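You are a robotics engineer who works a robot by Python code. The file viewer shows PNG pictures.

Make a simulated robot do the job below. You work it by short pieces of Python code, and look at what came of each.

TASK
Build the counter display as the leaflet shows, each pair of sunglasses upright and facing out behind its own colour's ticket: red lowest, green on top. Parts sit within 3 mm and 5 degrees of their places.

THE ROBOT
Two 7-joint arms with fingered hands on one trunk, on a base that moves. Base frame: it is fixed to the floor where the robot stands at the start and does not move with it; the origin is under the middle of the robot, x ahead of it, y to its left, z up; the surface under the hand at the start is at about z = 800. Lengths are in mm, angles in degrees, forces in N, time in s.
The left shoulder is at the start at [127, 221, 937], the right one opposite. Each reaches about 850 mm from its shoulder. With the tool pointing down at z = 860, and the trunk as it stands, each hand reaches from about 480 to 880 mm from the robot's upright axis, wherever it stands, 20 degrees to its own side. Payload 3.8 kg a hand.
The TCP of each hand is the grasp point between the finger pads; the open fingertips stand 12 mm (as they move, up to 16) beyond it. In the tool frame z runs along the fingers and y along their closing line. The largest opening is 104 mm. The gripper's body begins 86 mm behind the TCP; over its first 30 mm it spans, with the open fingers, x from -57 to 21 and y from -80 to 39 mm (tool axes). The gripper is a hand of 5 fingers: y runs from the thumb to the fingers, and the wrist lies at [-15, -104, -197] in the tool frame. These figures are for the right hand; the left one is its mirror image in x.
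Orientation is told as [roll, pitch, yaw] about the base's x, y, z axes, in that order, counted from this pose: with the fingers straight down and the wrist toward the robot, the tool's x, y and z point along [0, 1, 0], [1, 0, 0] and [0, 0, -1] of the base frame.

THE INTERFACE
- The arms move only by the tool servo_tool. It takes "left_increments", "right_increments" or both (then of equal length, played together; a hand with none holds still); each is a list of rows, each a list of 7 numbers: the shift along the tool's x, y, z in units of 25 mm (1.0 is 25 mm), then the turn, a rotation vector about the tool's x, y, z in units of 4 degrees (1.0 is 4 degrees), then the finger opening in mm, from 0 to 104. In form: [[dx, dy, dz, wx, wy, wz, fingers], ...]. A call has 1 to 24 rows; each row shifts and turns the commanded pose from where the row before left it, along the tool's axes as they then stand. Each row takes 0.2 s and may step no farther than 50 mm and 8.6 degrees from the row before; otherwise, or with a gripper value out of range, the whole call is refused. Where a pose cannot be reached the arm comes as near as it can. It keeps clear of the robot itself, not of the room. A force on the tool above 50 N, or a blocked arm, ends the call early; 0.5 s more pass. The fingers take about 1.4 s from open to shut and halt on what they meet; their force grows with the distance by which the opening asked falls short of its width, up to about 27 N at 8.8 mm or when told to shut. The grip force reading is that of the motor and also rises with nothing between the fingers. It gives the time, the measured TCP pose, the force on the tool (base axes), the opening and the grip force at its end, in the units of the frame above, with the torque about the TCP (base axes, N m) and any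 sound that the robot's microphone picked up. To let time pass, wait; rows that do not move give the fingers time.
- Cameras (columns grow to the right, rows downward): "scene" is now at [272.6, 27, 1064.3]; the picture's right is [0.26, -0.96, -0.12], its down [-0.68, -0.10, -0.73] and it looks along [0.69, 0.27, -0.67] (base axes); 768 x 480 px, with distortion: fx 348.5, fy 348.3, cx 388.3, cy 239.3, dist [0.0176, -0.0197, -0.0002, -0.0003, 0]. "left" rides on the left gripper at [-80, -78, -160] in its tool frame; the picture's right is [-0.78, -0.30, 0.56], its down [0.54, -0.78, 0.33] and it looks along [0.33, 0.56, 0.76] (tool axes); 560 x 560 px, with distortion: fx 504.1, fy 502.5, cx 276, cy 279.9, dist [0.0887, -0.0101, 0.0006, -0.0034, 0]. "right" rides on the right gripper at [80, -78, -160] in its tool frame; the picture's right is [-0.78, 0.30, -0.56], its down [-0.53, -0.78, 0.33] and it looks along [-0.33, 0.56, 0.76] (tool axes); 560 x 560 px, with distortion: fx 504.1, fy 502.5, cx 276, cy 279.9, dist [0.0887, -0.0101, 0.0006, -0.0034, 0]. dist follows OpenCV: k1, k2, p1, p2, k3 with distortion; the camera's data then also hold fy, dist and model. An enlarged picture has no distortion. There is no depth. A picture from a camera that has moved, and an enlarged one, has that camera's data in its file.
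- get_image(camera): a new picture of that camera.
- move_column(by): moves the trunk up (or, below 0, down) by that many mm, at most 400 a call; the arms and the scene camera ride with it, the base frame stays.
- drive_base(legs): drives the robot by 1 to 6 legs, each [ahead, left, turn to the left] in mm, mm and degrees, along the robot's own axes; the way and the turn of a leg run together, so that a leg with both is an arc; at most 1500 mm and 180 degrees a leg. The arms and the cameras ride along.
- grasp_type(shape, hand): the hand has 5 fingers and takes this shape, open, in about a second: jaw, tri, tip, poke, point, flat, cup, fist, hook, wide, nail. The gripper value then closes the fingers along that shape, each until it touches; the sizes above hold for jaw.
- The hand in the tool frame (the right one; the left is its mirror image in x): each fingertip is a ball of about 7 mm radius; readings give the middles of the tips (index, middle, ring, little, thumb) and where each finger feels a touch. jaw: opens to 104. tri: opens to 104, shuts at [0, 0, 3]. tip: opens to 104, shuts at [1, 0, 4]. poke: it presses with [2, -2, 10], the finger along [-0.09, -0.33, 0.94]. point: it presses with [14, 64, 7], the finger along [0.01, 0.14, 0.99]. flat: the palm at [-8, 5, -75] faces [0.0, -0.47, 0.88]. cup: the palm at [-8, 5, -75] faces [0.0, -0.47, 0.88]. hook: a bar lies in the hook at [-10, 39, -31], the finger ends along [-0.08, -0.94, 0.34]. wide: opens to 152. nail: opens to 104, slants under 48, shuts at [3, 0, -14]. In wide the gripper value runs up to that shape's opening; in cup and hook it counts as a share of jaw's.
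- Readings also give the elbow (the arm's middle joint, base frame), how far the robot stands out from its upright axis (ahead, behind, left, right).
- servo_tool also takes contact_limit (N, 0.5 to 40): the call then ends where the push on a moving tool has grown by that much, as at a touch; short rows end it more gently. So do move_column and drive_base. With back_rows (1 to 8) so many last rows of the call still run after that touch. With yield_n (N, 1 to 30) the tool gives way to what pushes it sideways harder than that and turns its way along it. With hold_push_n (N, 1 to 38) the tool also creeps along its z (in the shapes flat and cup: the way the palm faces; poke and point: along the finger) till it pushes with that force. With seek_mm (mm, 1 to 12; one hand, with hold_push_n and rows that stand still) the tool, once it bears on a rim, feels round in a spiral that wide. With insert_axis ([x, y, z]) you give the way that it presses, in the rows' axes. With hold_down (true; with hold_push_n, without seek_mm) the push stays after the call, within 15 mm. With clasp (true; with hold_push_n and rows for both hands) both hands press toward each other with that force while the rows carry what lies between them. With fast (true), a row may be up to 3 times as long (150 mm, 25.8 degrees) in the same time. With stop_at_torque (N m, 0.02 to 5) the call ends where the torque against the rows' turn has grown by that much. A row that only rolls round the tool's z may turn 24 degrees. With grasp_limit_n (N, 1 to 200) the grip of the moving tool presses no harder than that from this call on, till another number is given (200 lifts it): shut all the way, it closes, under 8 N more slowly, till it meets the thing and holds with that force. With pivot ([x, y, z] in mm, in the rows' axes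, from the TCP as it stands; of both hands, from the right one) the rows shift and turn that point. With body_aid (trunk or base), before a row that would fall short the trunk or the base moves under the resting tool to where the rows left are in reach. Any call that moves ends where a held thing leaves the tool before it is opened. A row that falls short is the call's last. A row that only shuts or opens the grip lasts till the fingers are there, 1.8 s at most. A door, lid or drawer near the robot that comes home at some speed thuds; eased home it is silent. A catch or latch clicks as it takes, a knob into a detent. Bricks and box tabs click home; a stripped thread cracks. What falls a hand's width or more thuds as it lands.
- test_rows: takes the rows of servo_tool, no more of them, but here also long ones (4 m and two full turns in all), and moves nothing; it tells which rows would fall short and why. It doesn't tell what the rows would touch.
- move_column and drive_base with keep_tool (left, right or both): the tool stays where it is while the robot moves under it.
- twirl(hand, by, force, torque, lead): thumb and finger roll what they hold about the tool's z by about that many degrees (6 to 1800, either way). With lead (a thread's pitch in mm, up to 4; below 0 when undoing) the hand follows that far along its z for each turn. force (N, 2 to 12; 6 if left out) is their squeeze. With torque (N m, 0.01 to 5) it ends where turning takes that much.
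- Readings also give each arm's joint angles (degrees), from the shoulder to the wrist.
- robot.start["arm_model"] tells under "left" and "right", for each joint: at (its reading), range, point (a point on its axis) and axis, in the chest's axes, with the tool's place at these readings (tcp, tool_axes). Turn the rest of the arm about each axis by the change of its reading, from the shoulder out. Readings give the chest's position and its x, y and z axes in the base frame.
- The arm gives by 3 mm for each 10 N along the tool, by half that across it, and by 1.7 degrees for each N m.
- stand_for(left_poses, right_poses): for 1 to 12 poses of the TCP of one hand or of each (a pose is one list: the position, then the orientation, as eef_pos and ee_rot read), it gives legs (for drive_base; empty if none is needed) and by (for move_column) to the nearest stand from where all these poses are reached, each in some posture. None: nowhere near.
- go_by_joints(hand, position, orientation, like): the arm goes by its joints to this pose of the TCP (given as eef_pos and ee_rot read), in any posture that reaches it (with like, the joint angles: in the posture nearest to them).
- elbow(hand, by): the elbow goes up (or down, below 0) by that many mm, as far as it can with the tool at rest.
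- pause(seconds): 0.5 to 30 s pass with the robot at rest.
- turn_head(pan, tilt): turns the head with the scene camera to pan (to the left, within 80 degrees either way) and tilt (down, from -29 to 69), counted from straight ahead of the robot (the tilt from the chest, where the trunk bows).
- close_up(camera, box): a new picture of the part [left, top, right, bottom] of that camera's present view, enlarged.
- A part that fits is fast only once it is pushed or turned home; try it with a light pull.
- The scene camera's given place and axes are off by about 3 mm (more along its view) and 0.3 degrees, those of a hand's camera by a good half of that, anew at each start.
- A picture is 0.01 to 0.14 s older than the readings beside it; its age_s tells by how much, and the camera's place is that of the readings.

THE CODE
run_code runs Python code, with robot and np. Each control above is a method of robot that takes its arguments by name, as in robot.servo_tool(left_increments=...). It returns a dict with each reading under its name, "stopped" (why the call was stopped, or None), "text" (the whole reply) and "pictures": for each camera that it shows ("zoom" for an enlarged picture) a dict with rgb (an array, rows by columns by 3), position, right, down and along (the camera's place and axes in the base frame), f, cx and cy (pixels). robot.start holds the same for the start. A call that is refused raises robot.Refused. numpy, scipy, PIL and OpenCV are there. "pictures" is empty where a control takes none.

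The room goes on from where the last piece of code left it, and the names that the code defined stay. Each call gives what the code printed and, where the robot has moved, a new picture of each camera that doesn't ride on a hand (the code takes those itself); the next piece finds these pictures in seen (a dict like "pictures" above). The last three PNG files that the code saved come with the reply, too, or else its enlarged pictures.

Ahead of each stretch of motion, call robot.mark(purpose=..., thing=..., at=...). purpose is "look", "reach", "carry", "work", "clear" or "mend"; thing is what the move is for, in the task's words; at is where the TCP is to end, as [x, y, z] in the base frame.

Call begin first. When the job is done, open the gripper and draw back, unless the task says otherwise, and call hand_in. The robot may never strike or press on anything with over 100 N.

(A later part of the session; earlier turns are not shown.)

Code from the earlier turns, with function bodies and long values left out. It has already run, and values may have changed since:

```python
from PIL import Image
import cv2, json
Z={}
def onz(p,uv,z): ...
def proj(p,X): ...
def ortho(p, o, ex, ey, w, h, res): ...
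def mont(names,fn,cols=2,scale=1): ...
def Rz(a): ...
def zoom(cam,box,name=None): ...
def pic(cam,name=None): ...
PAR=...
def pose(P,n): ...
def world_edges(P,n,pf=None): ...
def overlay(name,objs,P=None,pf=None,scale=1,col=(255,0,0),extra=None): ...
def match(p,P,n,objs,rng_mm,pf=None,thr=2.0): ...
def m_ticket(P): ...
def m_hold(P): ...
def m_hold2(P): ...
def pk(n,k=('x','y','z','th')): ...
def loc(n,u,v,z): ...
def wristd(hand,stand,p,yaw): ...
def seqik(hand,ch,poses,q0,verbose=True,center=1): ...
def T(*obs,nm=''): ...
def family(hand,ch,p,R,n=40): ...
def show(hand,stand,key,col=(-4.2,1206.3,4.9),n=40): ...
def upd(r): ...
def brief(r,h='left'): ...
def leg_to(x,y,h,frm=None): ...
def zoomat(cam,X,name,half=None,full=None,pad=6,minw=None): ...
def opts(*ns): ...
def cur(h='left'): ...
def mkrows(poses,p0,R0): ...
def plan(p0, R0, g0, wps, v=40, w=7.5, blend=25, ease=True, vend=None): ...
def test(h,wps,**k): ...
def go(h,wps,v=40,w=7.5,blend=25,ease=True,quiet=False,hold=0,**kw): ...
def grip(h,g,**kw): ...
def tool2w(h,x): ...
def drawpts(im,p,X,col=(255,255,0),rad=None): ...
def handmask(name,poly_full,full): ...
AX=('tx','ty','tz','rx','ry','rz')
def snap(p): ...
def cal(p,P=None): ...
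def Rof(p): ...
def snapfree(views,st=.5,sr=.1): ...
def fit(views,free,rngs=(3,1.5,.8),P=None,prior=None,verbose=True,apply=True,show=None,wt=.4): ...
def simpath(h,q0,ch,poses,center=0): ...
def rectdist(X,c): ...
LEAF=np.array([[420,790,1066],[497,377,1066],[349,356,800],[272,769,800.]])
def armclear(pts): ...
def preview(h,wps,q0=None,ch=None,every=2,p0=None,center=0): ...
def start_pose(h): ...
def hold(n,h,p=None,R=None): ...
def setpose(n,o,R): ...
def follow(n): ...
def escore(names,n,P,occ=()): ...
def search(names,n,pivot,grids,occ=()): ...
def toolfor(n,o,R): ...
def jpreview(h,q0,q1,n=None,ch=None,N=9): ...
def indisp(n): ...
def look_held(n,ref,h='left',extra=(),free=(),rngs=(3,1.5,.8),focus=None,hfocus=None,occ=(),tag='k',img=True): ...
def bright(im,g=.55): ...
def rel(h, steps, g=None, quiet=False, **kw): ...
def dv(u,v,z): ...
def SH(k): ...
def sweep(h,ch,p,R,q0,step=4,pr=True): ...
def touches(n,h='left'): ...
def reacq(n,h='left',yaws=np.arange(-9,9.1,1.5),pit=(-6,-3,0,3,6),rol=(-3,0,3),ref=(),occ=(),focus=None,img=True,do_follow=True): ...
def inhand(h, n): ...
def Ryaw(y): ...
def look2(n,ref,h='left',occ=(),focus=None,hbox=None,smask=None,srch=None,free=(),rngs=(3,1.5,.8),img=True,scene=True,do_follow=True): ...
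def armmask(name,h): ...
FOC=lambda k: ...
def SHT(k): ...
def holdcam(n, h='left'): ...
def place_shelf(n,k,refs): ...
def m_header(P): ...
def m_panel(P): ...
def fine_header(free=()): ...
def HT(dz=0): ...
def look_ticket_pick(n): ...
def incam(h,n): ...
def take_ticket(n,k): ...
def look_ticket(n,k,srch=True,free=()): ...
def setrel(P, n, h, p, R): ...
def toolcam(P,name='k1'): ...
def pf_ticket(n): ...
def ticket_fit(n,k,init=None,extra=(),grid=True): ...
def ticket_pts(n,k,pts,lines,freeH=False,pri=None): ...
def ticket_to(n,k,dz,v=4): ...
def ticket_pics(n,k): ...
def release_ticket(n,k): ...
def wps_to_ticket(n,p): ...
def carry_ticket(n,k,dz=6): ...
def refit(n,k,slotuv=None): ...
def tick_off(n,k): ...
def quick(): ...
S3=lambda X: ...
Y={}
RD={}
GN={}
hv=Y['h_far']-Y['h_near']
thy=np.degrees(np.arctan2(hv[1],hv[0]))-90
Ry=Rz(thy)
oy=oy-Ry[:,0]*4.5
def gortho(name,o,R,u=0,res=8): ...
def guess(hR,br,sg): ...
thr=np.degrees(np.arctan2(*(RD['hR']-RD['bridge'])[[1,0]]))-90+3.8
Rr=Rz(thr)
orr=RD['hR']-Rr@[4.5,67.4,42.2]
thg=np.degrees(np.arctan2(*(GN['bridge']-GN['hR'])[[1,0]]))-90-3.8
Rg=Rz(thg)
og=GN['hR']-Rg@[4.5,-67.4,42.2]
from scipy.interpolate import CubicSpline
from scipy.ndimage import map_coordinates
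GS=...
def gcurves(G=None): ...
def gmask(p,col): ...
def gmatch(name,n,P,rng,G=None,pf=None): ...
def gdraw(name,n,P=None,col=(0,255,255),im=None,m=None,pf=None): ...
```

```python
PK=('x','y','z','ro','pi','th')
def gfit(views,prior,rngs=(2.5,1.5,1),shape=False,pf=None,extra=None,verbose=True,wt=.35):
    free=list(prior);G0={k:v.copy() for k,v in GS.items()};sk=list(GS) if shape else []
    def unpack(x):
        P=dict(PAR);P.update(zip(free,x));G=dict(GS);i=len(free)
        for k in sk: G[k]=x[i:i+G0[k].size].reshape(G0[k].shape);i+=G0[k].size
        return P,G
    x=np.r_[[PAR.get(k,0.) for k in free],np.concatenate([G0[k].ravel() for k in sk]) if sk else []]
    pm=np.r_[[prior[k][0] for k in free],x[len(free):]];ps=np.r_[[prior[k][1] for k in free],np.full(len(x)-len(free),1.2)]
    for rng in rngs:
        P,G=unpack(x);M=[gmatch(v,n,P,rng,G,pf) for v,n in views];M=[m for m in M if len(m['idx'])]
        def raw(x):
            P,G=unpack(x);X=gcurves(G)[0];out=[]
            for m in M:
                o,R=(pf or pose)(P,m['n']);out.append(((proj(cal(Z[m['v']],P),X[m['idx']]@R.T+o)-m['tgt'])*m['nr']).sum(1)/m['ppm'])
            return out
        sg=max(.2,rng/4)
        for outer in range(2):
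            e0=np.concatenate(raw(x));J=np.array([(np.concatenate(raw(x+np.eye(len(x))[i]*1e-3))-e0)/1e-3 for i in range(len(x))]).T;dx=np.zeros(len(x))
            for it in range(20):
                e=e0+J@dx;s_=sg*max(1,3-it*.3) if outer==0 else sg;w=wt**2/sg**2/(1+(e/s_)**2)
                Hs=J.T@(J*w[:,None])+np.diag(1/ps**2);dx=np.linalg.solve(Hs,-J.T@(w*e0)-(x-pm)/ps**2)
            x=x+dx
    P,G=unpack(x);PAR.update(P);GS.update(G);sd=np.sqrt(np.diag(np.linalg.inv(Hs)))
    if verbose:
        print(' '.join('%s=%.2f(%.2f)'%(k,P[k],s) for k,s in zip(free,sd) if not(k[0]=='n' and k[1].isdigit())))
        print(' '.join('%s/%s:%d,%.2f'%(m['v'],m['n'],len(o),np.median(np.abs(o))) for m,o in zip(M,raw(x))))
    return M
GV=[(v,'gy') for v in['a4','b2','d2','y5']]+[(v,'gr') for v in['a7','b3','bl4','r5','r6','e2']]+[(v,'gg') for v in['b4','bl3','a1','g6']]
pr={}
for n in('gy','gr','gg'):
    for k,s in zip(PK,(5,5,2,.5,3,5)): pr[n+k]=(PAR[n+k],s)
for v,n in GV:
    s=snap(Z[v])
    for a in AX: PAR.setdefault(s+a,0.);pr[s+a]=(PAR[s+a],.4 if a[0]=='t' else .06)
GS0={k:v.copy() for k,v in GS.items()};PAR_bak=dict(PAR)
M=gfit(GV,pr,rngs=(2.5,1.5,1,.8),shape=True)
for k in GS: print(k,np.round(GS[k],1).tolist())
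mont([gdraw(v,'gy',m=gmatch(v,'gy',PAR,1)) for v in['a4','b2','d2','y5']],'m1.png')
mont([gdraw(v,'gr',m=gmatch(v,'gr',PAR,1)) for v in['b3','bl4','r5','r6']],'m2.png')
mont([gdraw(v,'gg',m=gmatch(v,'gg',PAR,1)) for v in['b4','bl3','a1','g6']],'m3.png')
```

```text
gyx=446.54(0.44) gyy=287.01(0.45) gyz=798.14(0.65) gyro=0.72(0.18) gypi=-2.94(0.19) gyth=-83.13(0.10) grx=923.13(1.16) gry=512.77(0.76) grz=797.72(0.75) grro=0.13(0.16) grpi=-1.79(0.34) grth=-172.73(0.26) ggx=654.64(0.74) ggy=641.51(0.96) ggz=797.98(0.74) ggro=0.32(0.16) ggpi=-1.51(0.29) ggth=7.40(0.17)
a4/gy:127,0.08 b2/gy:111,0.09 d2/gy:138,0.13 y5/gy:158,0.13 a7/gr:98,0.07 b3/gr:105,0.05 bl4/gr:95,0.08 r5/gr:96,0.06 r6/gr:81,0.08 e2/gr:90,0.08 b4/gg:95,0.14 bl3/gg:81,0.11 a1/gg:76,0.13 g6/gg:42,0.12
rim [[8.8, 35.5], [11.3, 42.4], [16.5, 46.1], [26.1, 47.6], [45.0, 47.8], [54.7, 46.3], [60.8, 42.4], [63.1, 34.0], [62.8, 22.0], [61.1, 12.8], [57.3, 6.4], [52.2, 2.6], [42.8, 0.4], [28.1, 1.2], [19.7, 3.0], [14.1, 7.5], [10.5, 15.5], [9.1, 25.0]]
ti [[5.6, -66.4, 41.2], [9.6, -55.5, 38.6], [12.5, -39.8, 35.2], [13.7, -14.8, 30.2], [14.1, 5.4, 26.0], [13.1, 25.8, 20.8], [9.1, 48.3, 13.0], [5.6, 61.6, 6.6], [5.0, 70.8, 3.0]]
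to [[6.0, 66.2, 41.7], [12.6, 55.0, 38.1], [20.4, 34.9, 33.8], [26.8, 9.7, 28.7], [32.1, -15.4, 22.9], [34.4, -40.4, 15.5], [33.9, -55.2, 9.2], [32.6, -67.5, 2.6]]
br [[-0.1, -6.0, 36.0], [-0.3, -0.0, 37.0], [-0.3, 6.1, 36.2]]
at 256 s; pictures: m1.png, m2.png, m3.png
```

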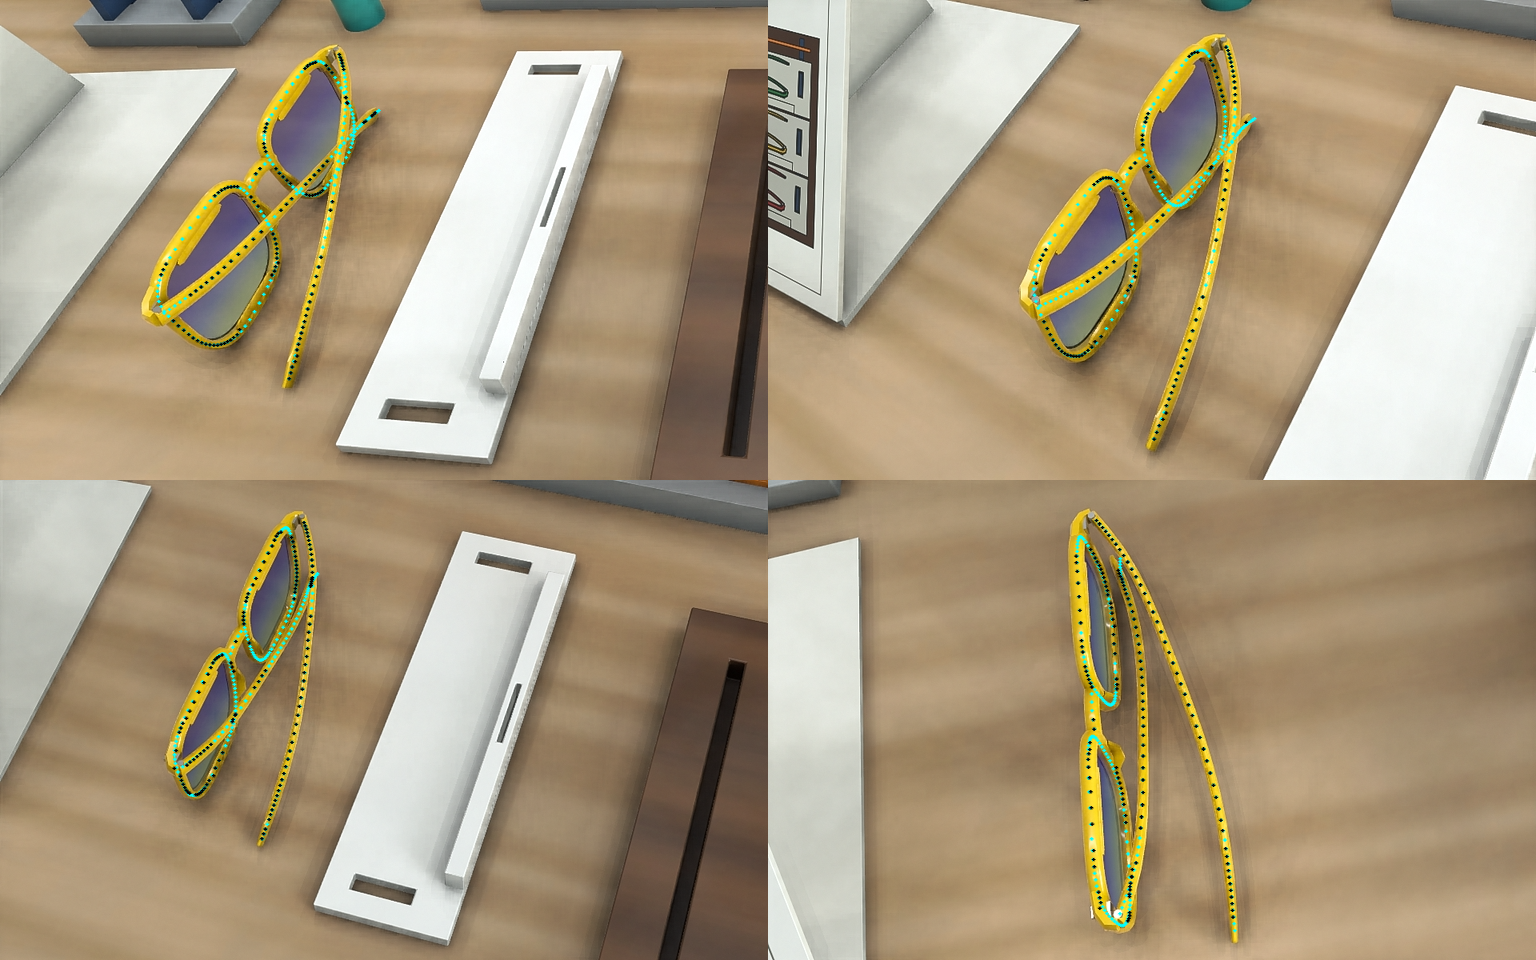

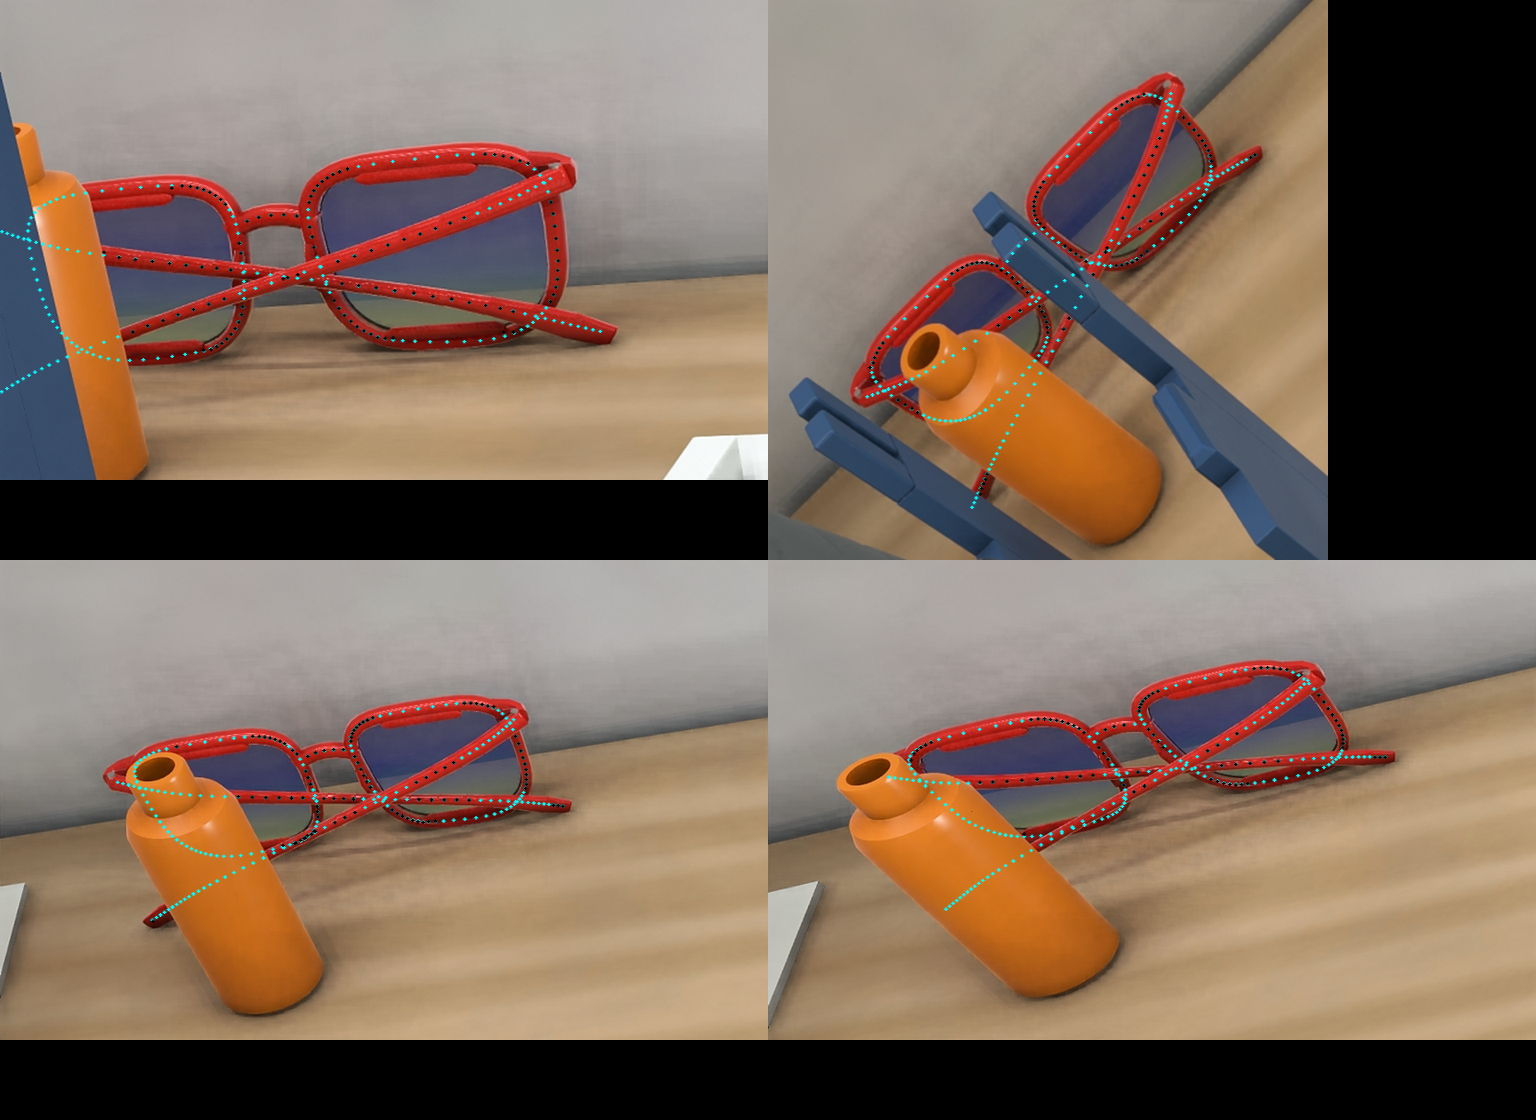

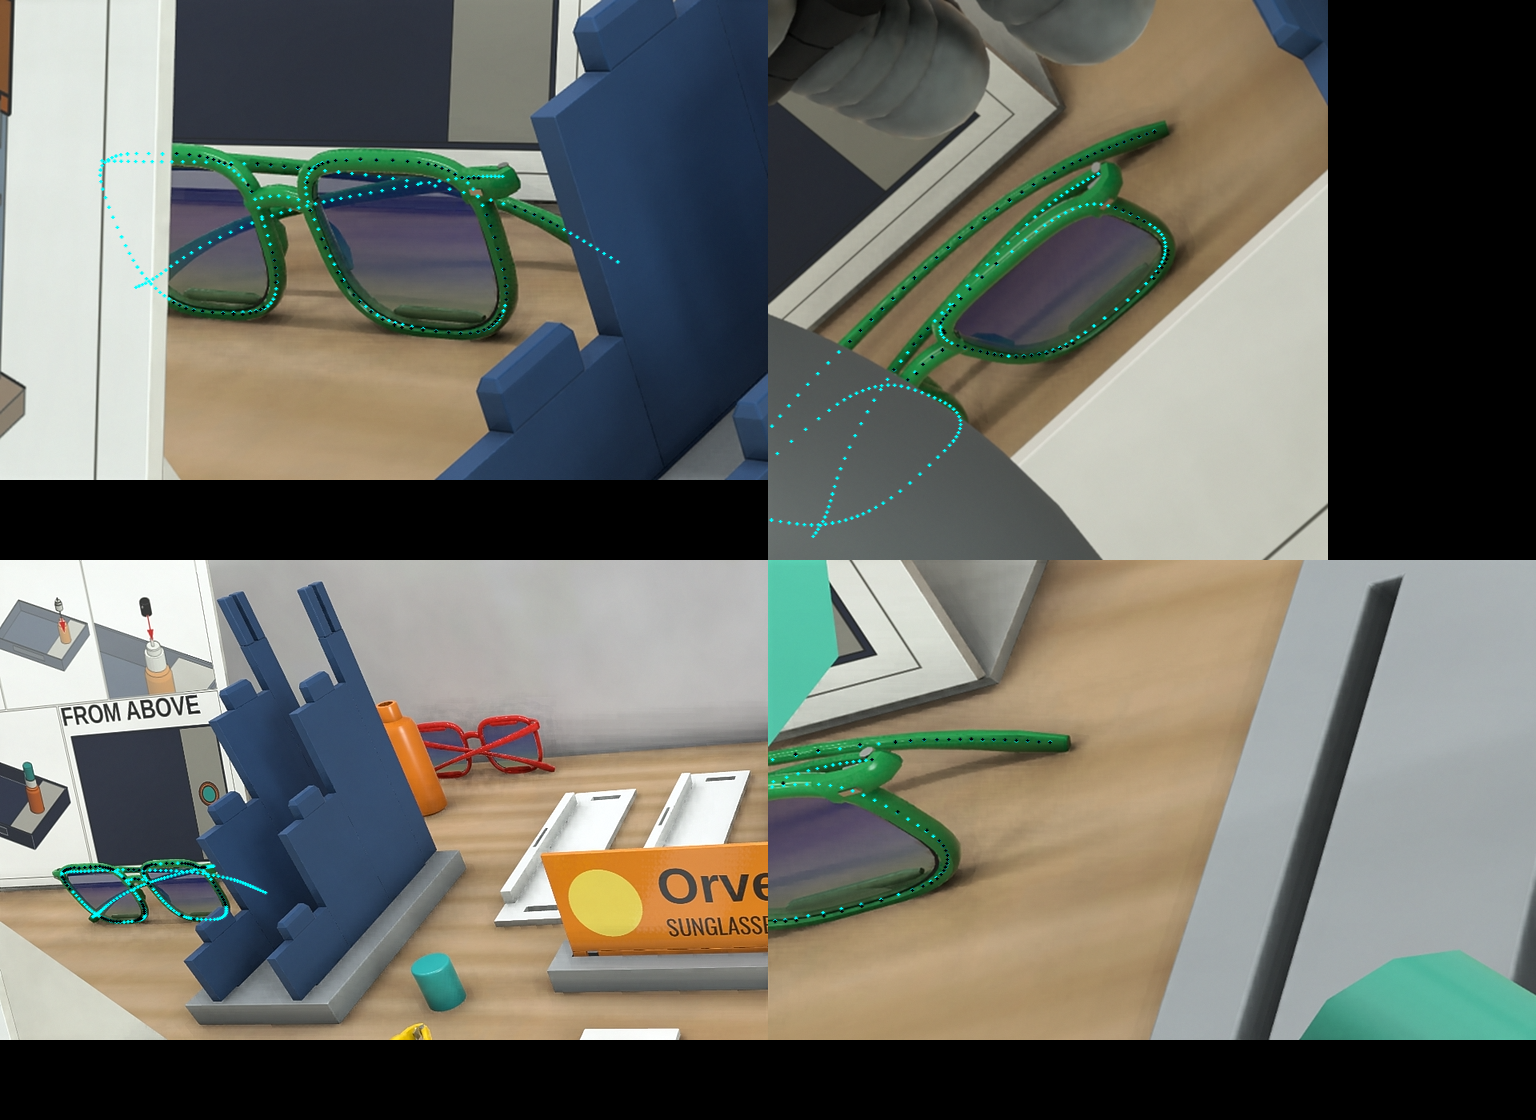

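```python
bt=T(('a7',(53,80)),('bl4',(156,352)),('r5',(157,209)),('r6',(100,212)),nm='bottle top')
Gr=lambda X:np.round(pose(PAR,'gr')[1].T@(X-pose(PAR,'gr')[0]),1)
print(Gr(bt))
q=cal(Z['r5']);print([Gr(onz(q,uv,bt[2])) for uv in[(128,216),(186,203)]])
print('wall',[ (onz(cal(Z[n]),uv,797.5),Gr(onz(cal(Z[n]),uv,797.5))) for n,uv in[('r5',(760,157)),('r5',(10,275)),('r6',(760,104)),('a7',(700,140)),('b3',(760,274))]])
Gg=lambda X:np.round(pose(PAR,'gg')[1].T@(X-pose(PAR,'gg')[0]),1)
c=T(('g6',(222,123)),('bl3',(293,108)),nm='leaflet 2 corner');print(Gg(c))
print([Gg(x) for x in np.array([(863,620,1067),(803,1023,1067)],float)],[Gg(x) for x in LEAF])
Gy=lambda X:np.round(pose(PAR,'gy')[1].T@(X-pose(PAR,'gy')[0]),1)
print([Gy(x) for x in LEAF])
print('foot',onz(cal(Z['y5']),(90,58),800),onz(cal(Z['y5']),(96,470),800))
```

```text
bottle top [848.9 527.5 887.8] [array([-1.3,  1.2]), array([ 0.6, -2.6]), array([-1.1, -0.3]), array([ 1.3, -0.6])]
[ 74.5 -23.8  87.8]
[array([ 76.1, -31.9,  87.8]), array([ 74. , -14.9,  87.8])]
wall [(array([974.9, 376.9, 797.5]), array([-34.2, 141.3,   0.5])), (array([940.5, 643.4, 797.5]), array([ -33.7, -127.4,    1.1])), (array([973.5, 402.7, 797.5]), array([-36. , 115.6,   0.6])), (array([992.9, 233.9, 797.5]), array([-33.9, 285.5,   0.2])), (array([967.1, 425.6, 797.5]), array([-32.6,  92.1,   0.6]))]
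leaflet 2 corner [719.8 603.8 799.2] [array([ 0.1, -0.7]), array([0.2, 0.6])]
[ 59.8 -45.7  -0.1]
[array([210.9, -46.7, 263.8]), array([203.3, 360.6, 261.8])] [array([-206.4,  179. ,  272.6]), array([-183.3, -240.5,  274.3]), array([-339.7, -243.7,   12.3]), array([-362.9,  175.8,   10.6])]
[array([-488.1,   37.5,  292.9]), array([-69.5,  64.3, 271. ]), array([-80. , -88.5,   7.1]), array([-498.6, -115.3,   28.9])]
foot [537.  391.4 800. ] [388.7 365.1 800. ]
at 256 s; pictures: none, as the robot has not moved
```

```python
orr,Rr=pose(PAR,'gr');Rw=Rz(7.3);ow=np.array([orr[0],orr[1],800.])
S=pic('scene','w0');zoom('scene',[0,60,260,222],'w1')
def wallim(n,d,res=1.5):
    im=ortho(cal(Z[n]),ow+Rw@np.array([d,100,200.]),-Rw[:,1],-Rw[:,2],500,200,res);return im
names=['a7','a1','r5','r6','w1','bl4']
mont([wallim(n,50) for n in names],'m1.png')
def hp(im):
    g=im.astype(np.float32).mean(2);ok=(g>60)&(np.abs(im[...,0].astype(int)-im[...,2])<18);ok=cv2.erode(ok.astype(np.uint8),np.ones((21,21)))>0
    return cv2.GaussianBlur(g,(0,0),1.5)-cv2.GaussianBlur(g,(0,0),8),ok
for a,b in[('a7','r5'),('a7','w1'),('a1','w1'),('r5','r6'),('r5','w1'),('bl4','w1'),('b3','r5')]:
    out=[]
    for d in range(25,101,5):
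        (A,oa),(B,ob)=hp(wallim(a,d)),hp(wallim(b,d));k=oa&ob;k[250:]=False
        out.append(int(100*np.corrcoef(A[k],B[k])[0,1]) if k.sum()>500 else 0)
    print(a,b,out,k.sum())
```

```text
a7 r5 [23, 28, 32, 27, 9, -7, -18, -22, -21, -18, -16, -16, -14, -10, -4, 1] 3627
a7 w1 [2, 5, 8, 10, 8, 4, 0, -4, -1, 2, 6, 6, 6, 5, 5, 4] 21302
a1 w1 [3, 5, 7, 7, 6, 6, 7, 10, 17, 17, 15, 13, 14, 11, 8, 7] 73012
r5 r6 [49, 52, 55, 54, 50, 46, 43, 42, 46, 47, 46, 47, 47, 51, 52, 51] 1848
r5 w1 [14, 15, 16, 16, 11, 9, 7, 5, 5, 1, -5, -6, -1, 2, 5, 10] 3627
bl4 w1 [5, -3, -9, -15, -4, -1, 9, 17, 22, 27, 19, 26, 21, 15, 12, -1] 1727
b3 r5 [5, 13, 23, 27, 25, 23, 31, 48, 65, 76, 80, 73, 60, 41, 24, 12] 3627
at 256 s; pictures: m1.png
```

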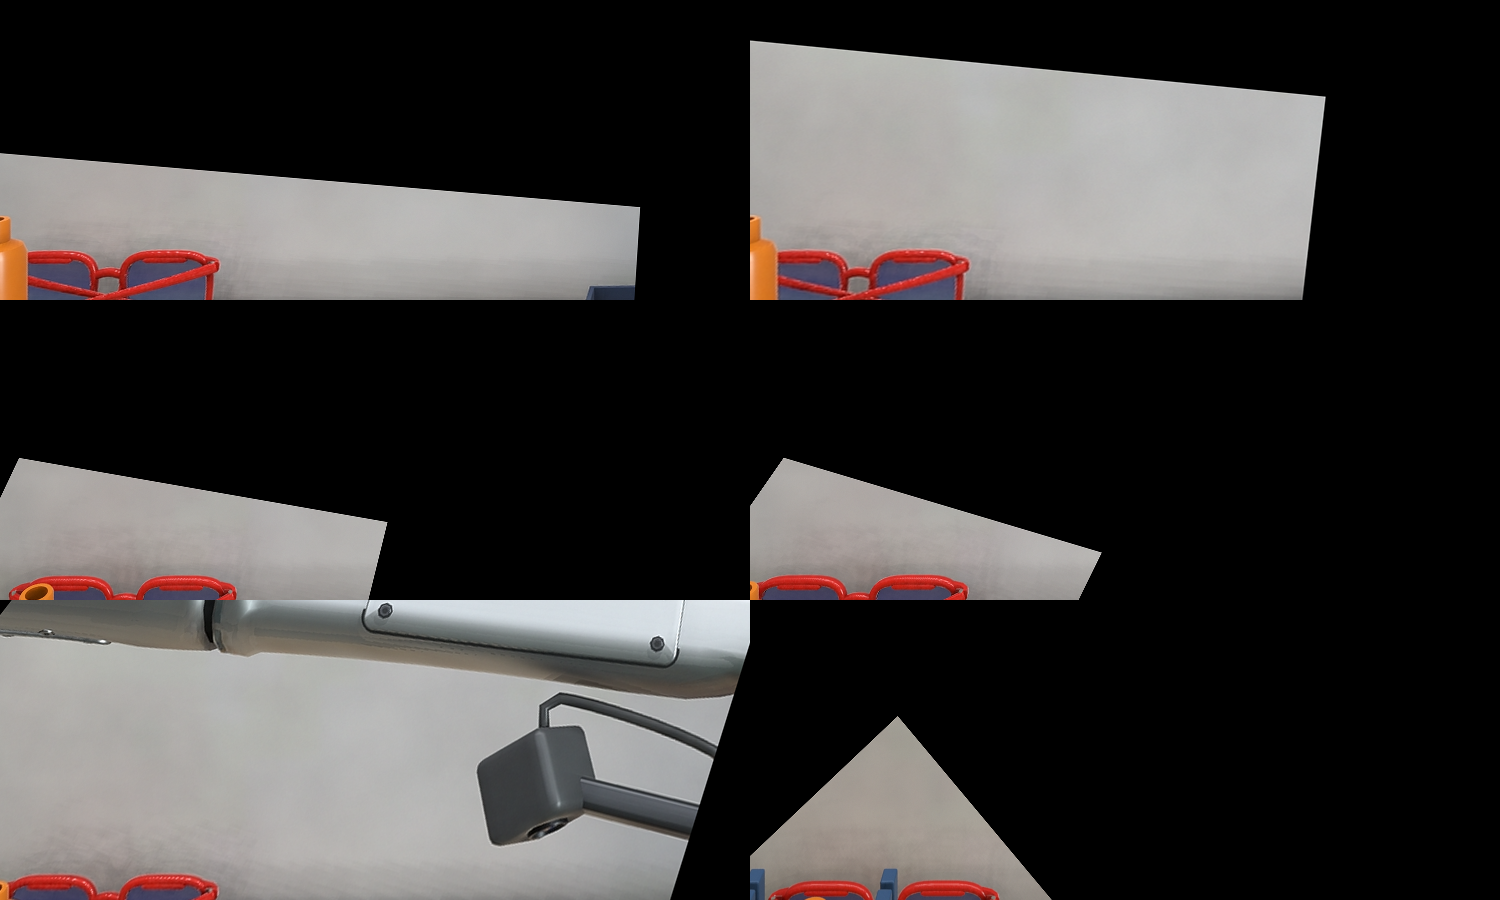

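```python
Z['s0']=robot.start['pictures']['scene'];Z['s0']['cam']='scene'
def wallim(n,d,res=1):
    return ortho(cal(Z[n]),ow+Rw@np.array([d,100,400.]),-Rw[:,1],-Rw[:,2],750,330,res)
def hp(im):
    g=im.astype(np.float32).mean(2);gr=np.hypot(*np.gradient(cv2.GaussianBlur(g,(0,0),1)));ok=(g>120)&(np.abs(im[...,0].astype(int)-im[...,2])<18)&(gr<1.2);ok=cv2.erode(ok.astype(np.uint8),np.ones((25,25)))>0
    o=ok.astype(np.float32);f=lambda s:cv2.GaussianBlur(g*o,(0,0),s)/np.maximum(cv2.GaussianBlur(o,(0,0),s),1e-3)
    return f(3)-f(14),ok
names=['s0','a1','w0','fs1','gs1','w1']
mont([np.clip(hp(wallim(n,65))[0]*hp(wallim(n,65))[1]*40+128,0,255).astype(np.uint8)[...,None].repeat(3,2) for n in names],'m1.png')
print(list(range(20,121,5)))
for a,b in[('s0','w0'),('a1','w1'),('s0','fs1'),('a1','fs1'),('s0','gs1'),('w0','fs1'),('w1','gs1')]:
    out=[]
    for d in range(20,121,5):
        (A,oa),(B,ob)=hp(wallim(a,d)),hp(wallim(b,d));k=oa&ob
        out.append(int(100*np.corrcoef(A[k],B[k])[0,1]) if k.sum()>500 else 0)
    print(a,b,out,k.sum())
```

```text
[20, 25, 30, 35, 40, 45, 50, 55, 60, 65, 70, 75, 80, 85, 90, 95, 100, 105, 110, 115, 120]
s0 w0 [74, 80, 85, 86, 87, 84, 81, 73, 63, 52, 42, 34, 27, 23, 19, 17, 14, 11, 8, 8, 7] 15425
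a1 w1 [63, 71, 79, 84, 86, 87, 85, 81, 75, 69, 62, 54, 48, 41, 35, 29, 23, 18, 14, 11, 8] 14006
s0 fs1 [60, 71, 79, 83, 86, 87, 85, 80, 74, 65, 59, 50, 45, 37, 34, 29, 25, 21, 19, 16, 14] 34520
a1 fs1 [57, 66, 74, 80, 83, 84, 82, 75, 70, 60, 56, 45, 44, 34, 36, 31, 27, 24, 25, 19, 18] 16255
s0 gs1 [58, 64, 73, 76, 76, 77, 75, 72, 68, 62, 55, 49, 42, 36, 30, 25, 21, 16, 13, 10, 8] 37338
w0 fs1 [69, 72, 74, 73, 76, 74, 76, 75, 76, 73, 70, 69, 68, 64, 60, 54, 53, 48, 46, 46, 43] 61852
w1 gs1 [66, 68, 69, 70, 68, 71, 71, 70, 68, 66, 64, 61, 58, 55, 49, 49, 46, 43, 40, 40, 39] 16372
at 256 s; pictures: m1.png
```

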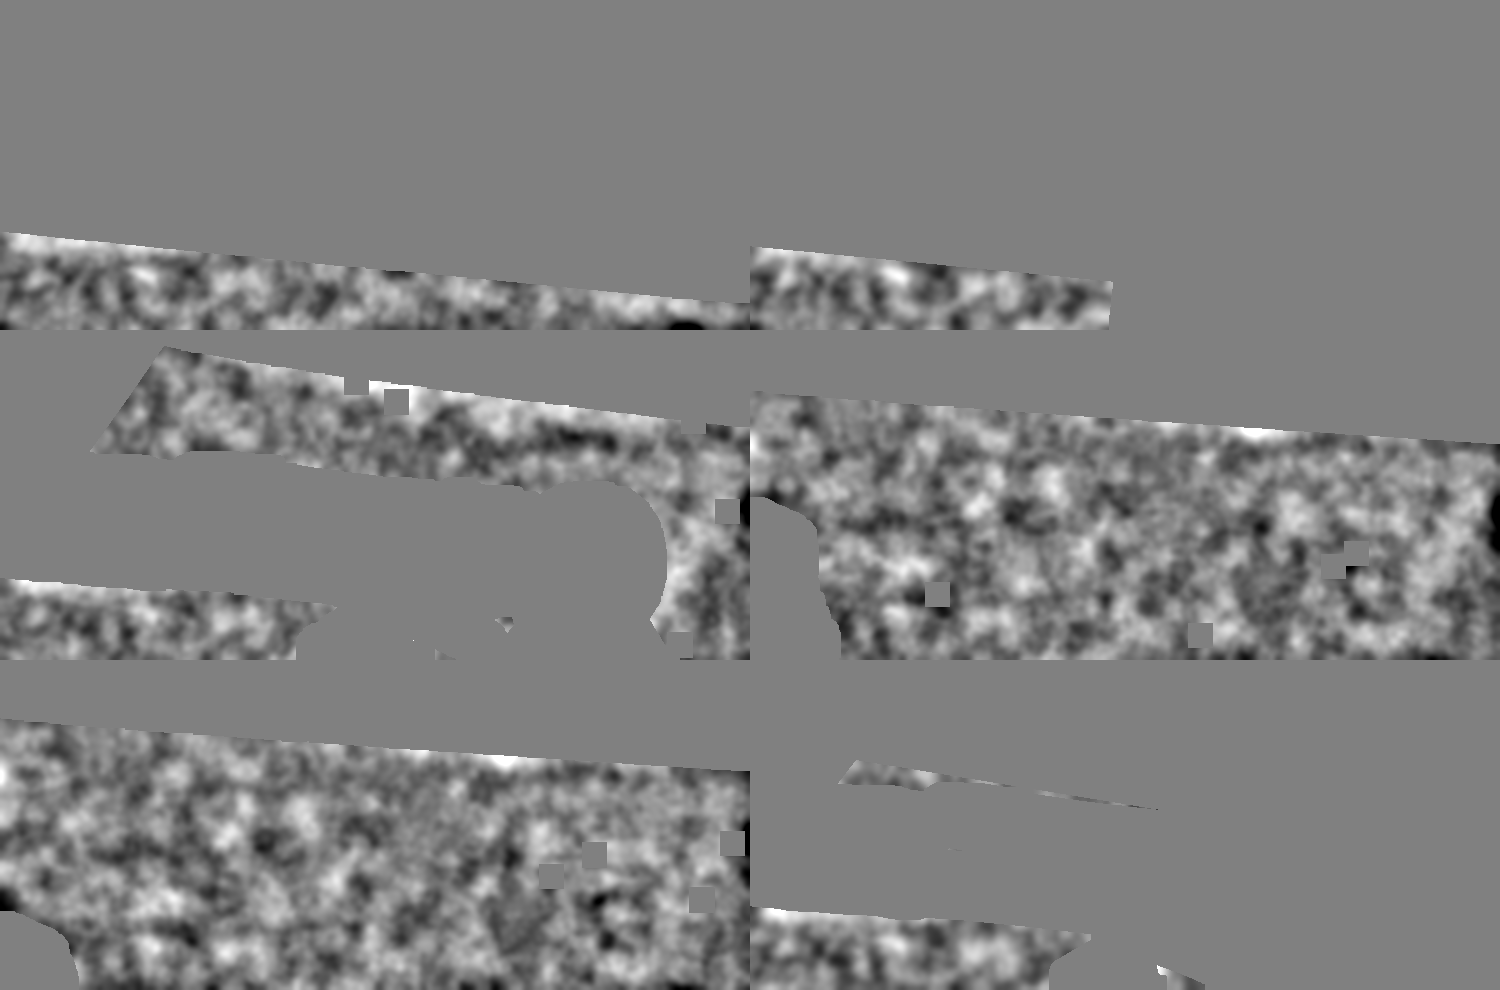

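```python
F=pic('right','rr0');p,R=cur()
uv=proj(cal(F),np.array([p,p+R@[0,-50,-120]]));print(uv,F['position'])
mont(['rr0','h2','i2','l3','m3','g2'],'m1.png',cols=2)
```

```text
[[-1024.6   621.3]
 [-1202.4   386.2]] [ 454.3 -229.6 1423. ]
at 256 s; pictures: m1.png
```

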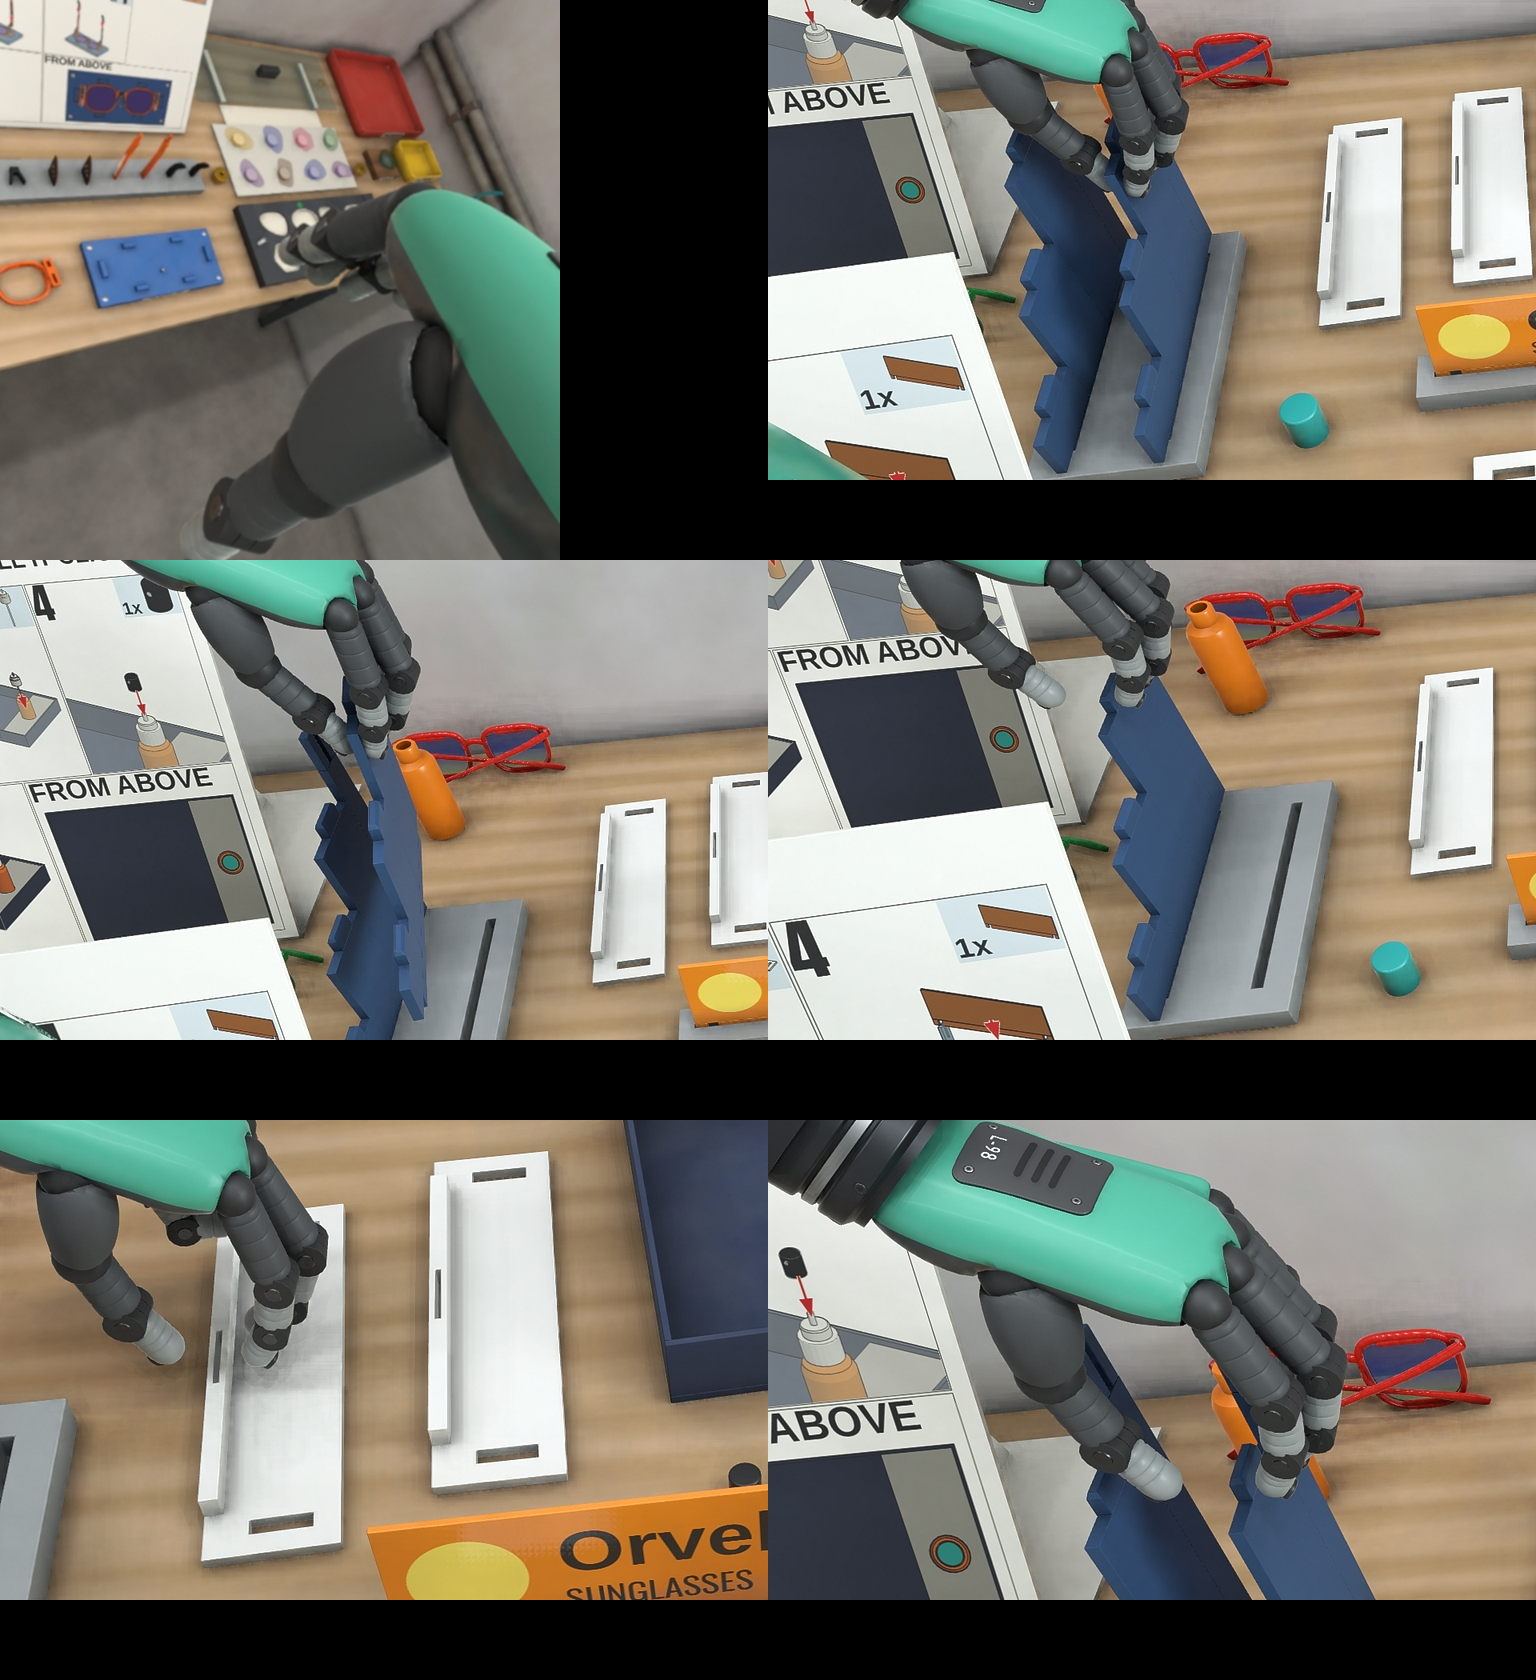

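```python
def up(n,box,s):
    a=Image.fromarray(Z[n]['rgb']).crop(box);return np.array(a.resize((a.width*s,a.height*s),Image.LANCZOS))
mont([up('h1',(0,160,400,560),2),up('h2',(180,0,446,266),3)],'m1.png')
mont([up('m1',(0,160,400,560),2),up('m3',(0,0,400,400),2)],'m2.png')
def toolortho(nscene,nhand,x0):
    p,R=toolcam(PAR,nhand);im=ortho(cal(Z[nscene]),p+R@np.array([x0,-100,-140.]),R[:,1],R[:,2],170,160,4)
    for y in range(-100,71,10): cv2.line(im,((y+100)*4,0),((y+100)*4,640),(255,0,0) if y%50==0 else (255,200,200),1)
    for z in range(-140,21,10): cv2.line(im,(0,(z+140)*4),(680,(z+140)*4),(255,0,0) if z%50==0 else (255,200,200),1)
    print(nscene,'view dir in tool',R.T@(p-cal(Z[nscene])['position'])/np.linalg.norm(p-cal(Z[nscene])['position']));return im
mont([toolortho('h2','h1',-8),toolortho('m3','m1',-8)],'m3.png')
```

```text
h2 view dir in tool [ 0.7 -0.4  0.6]
m3 view dir in tool [ 0.7 -0.2  0.7]
at 256 s; pictures: m1.png, m2.png, m3.png
```

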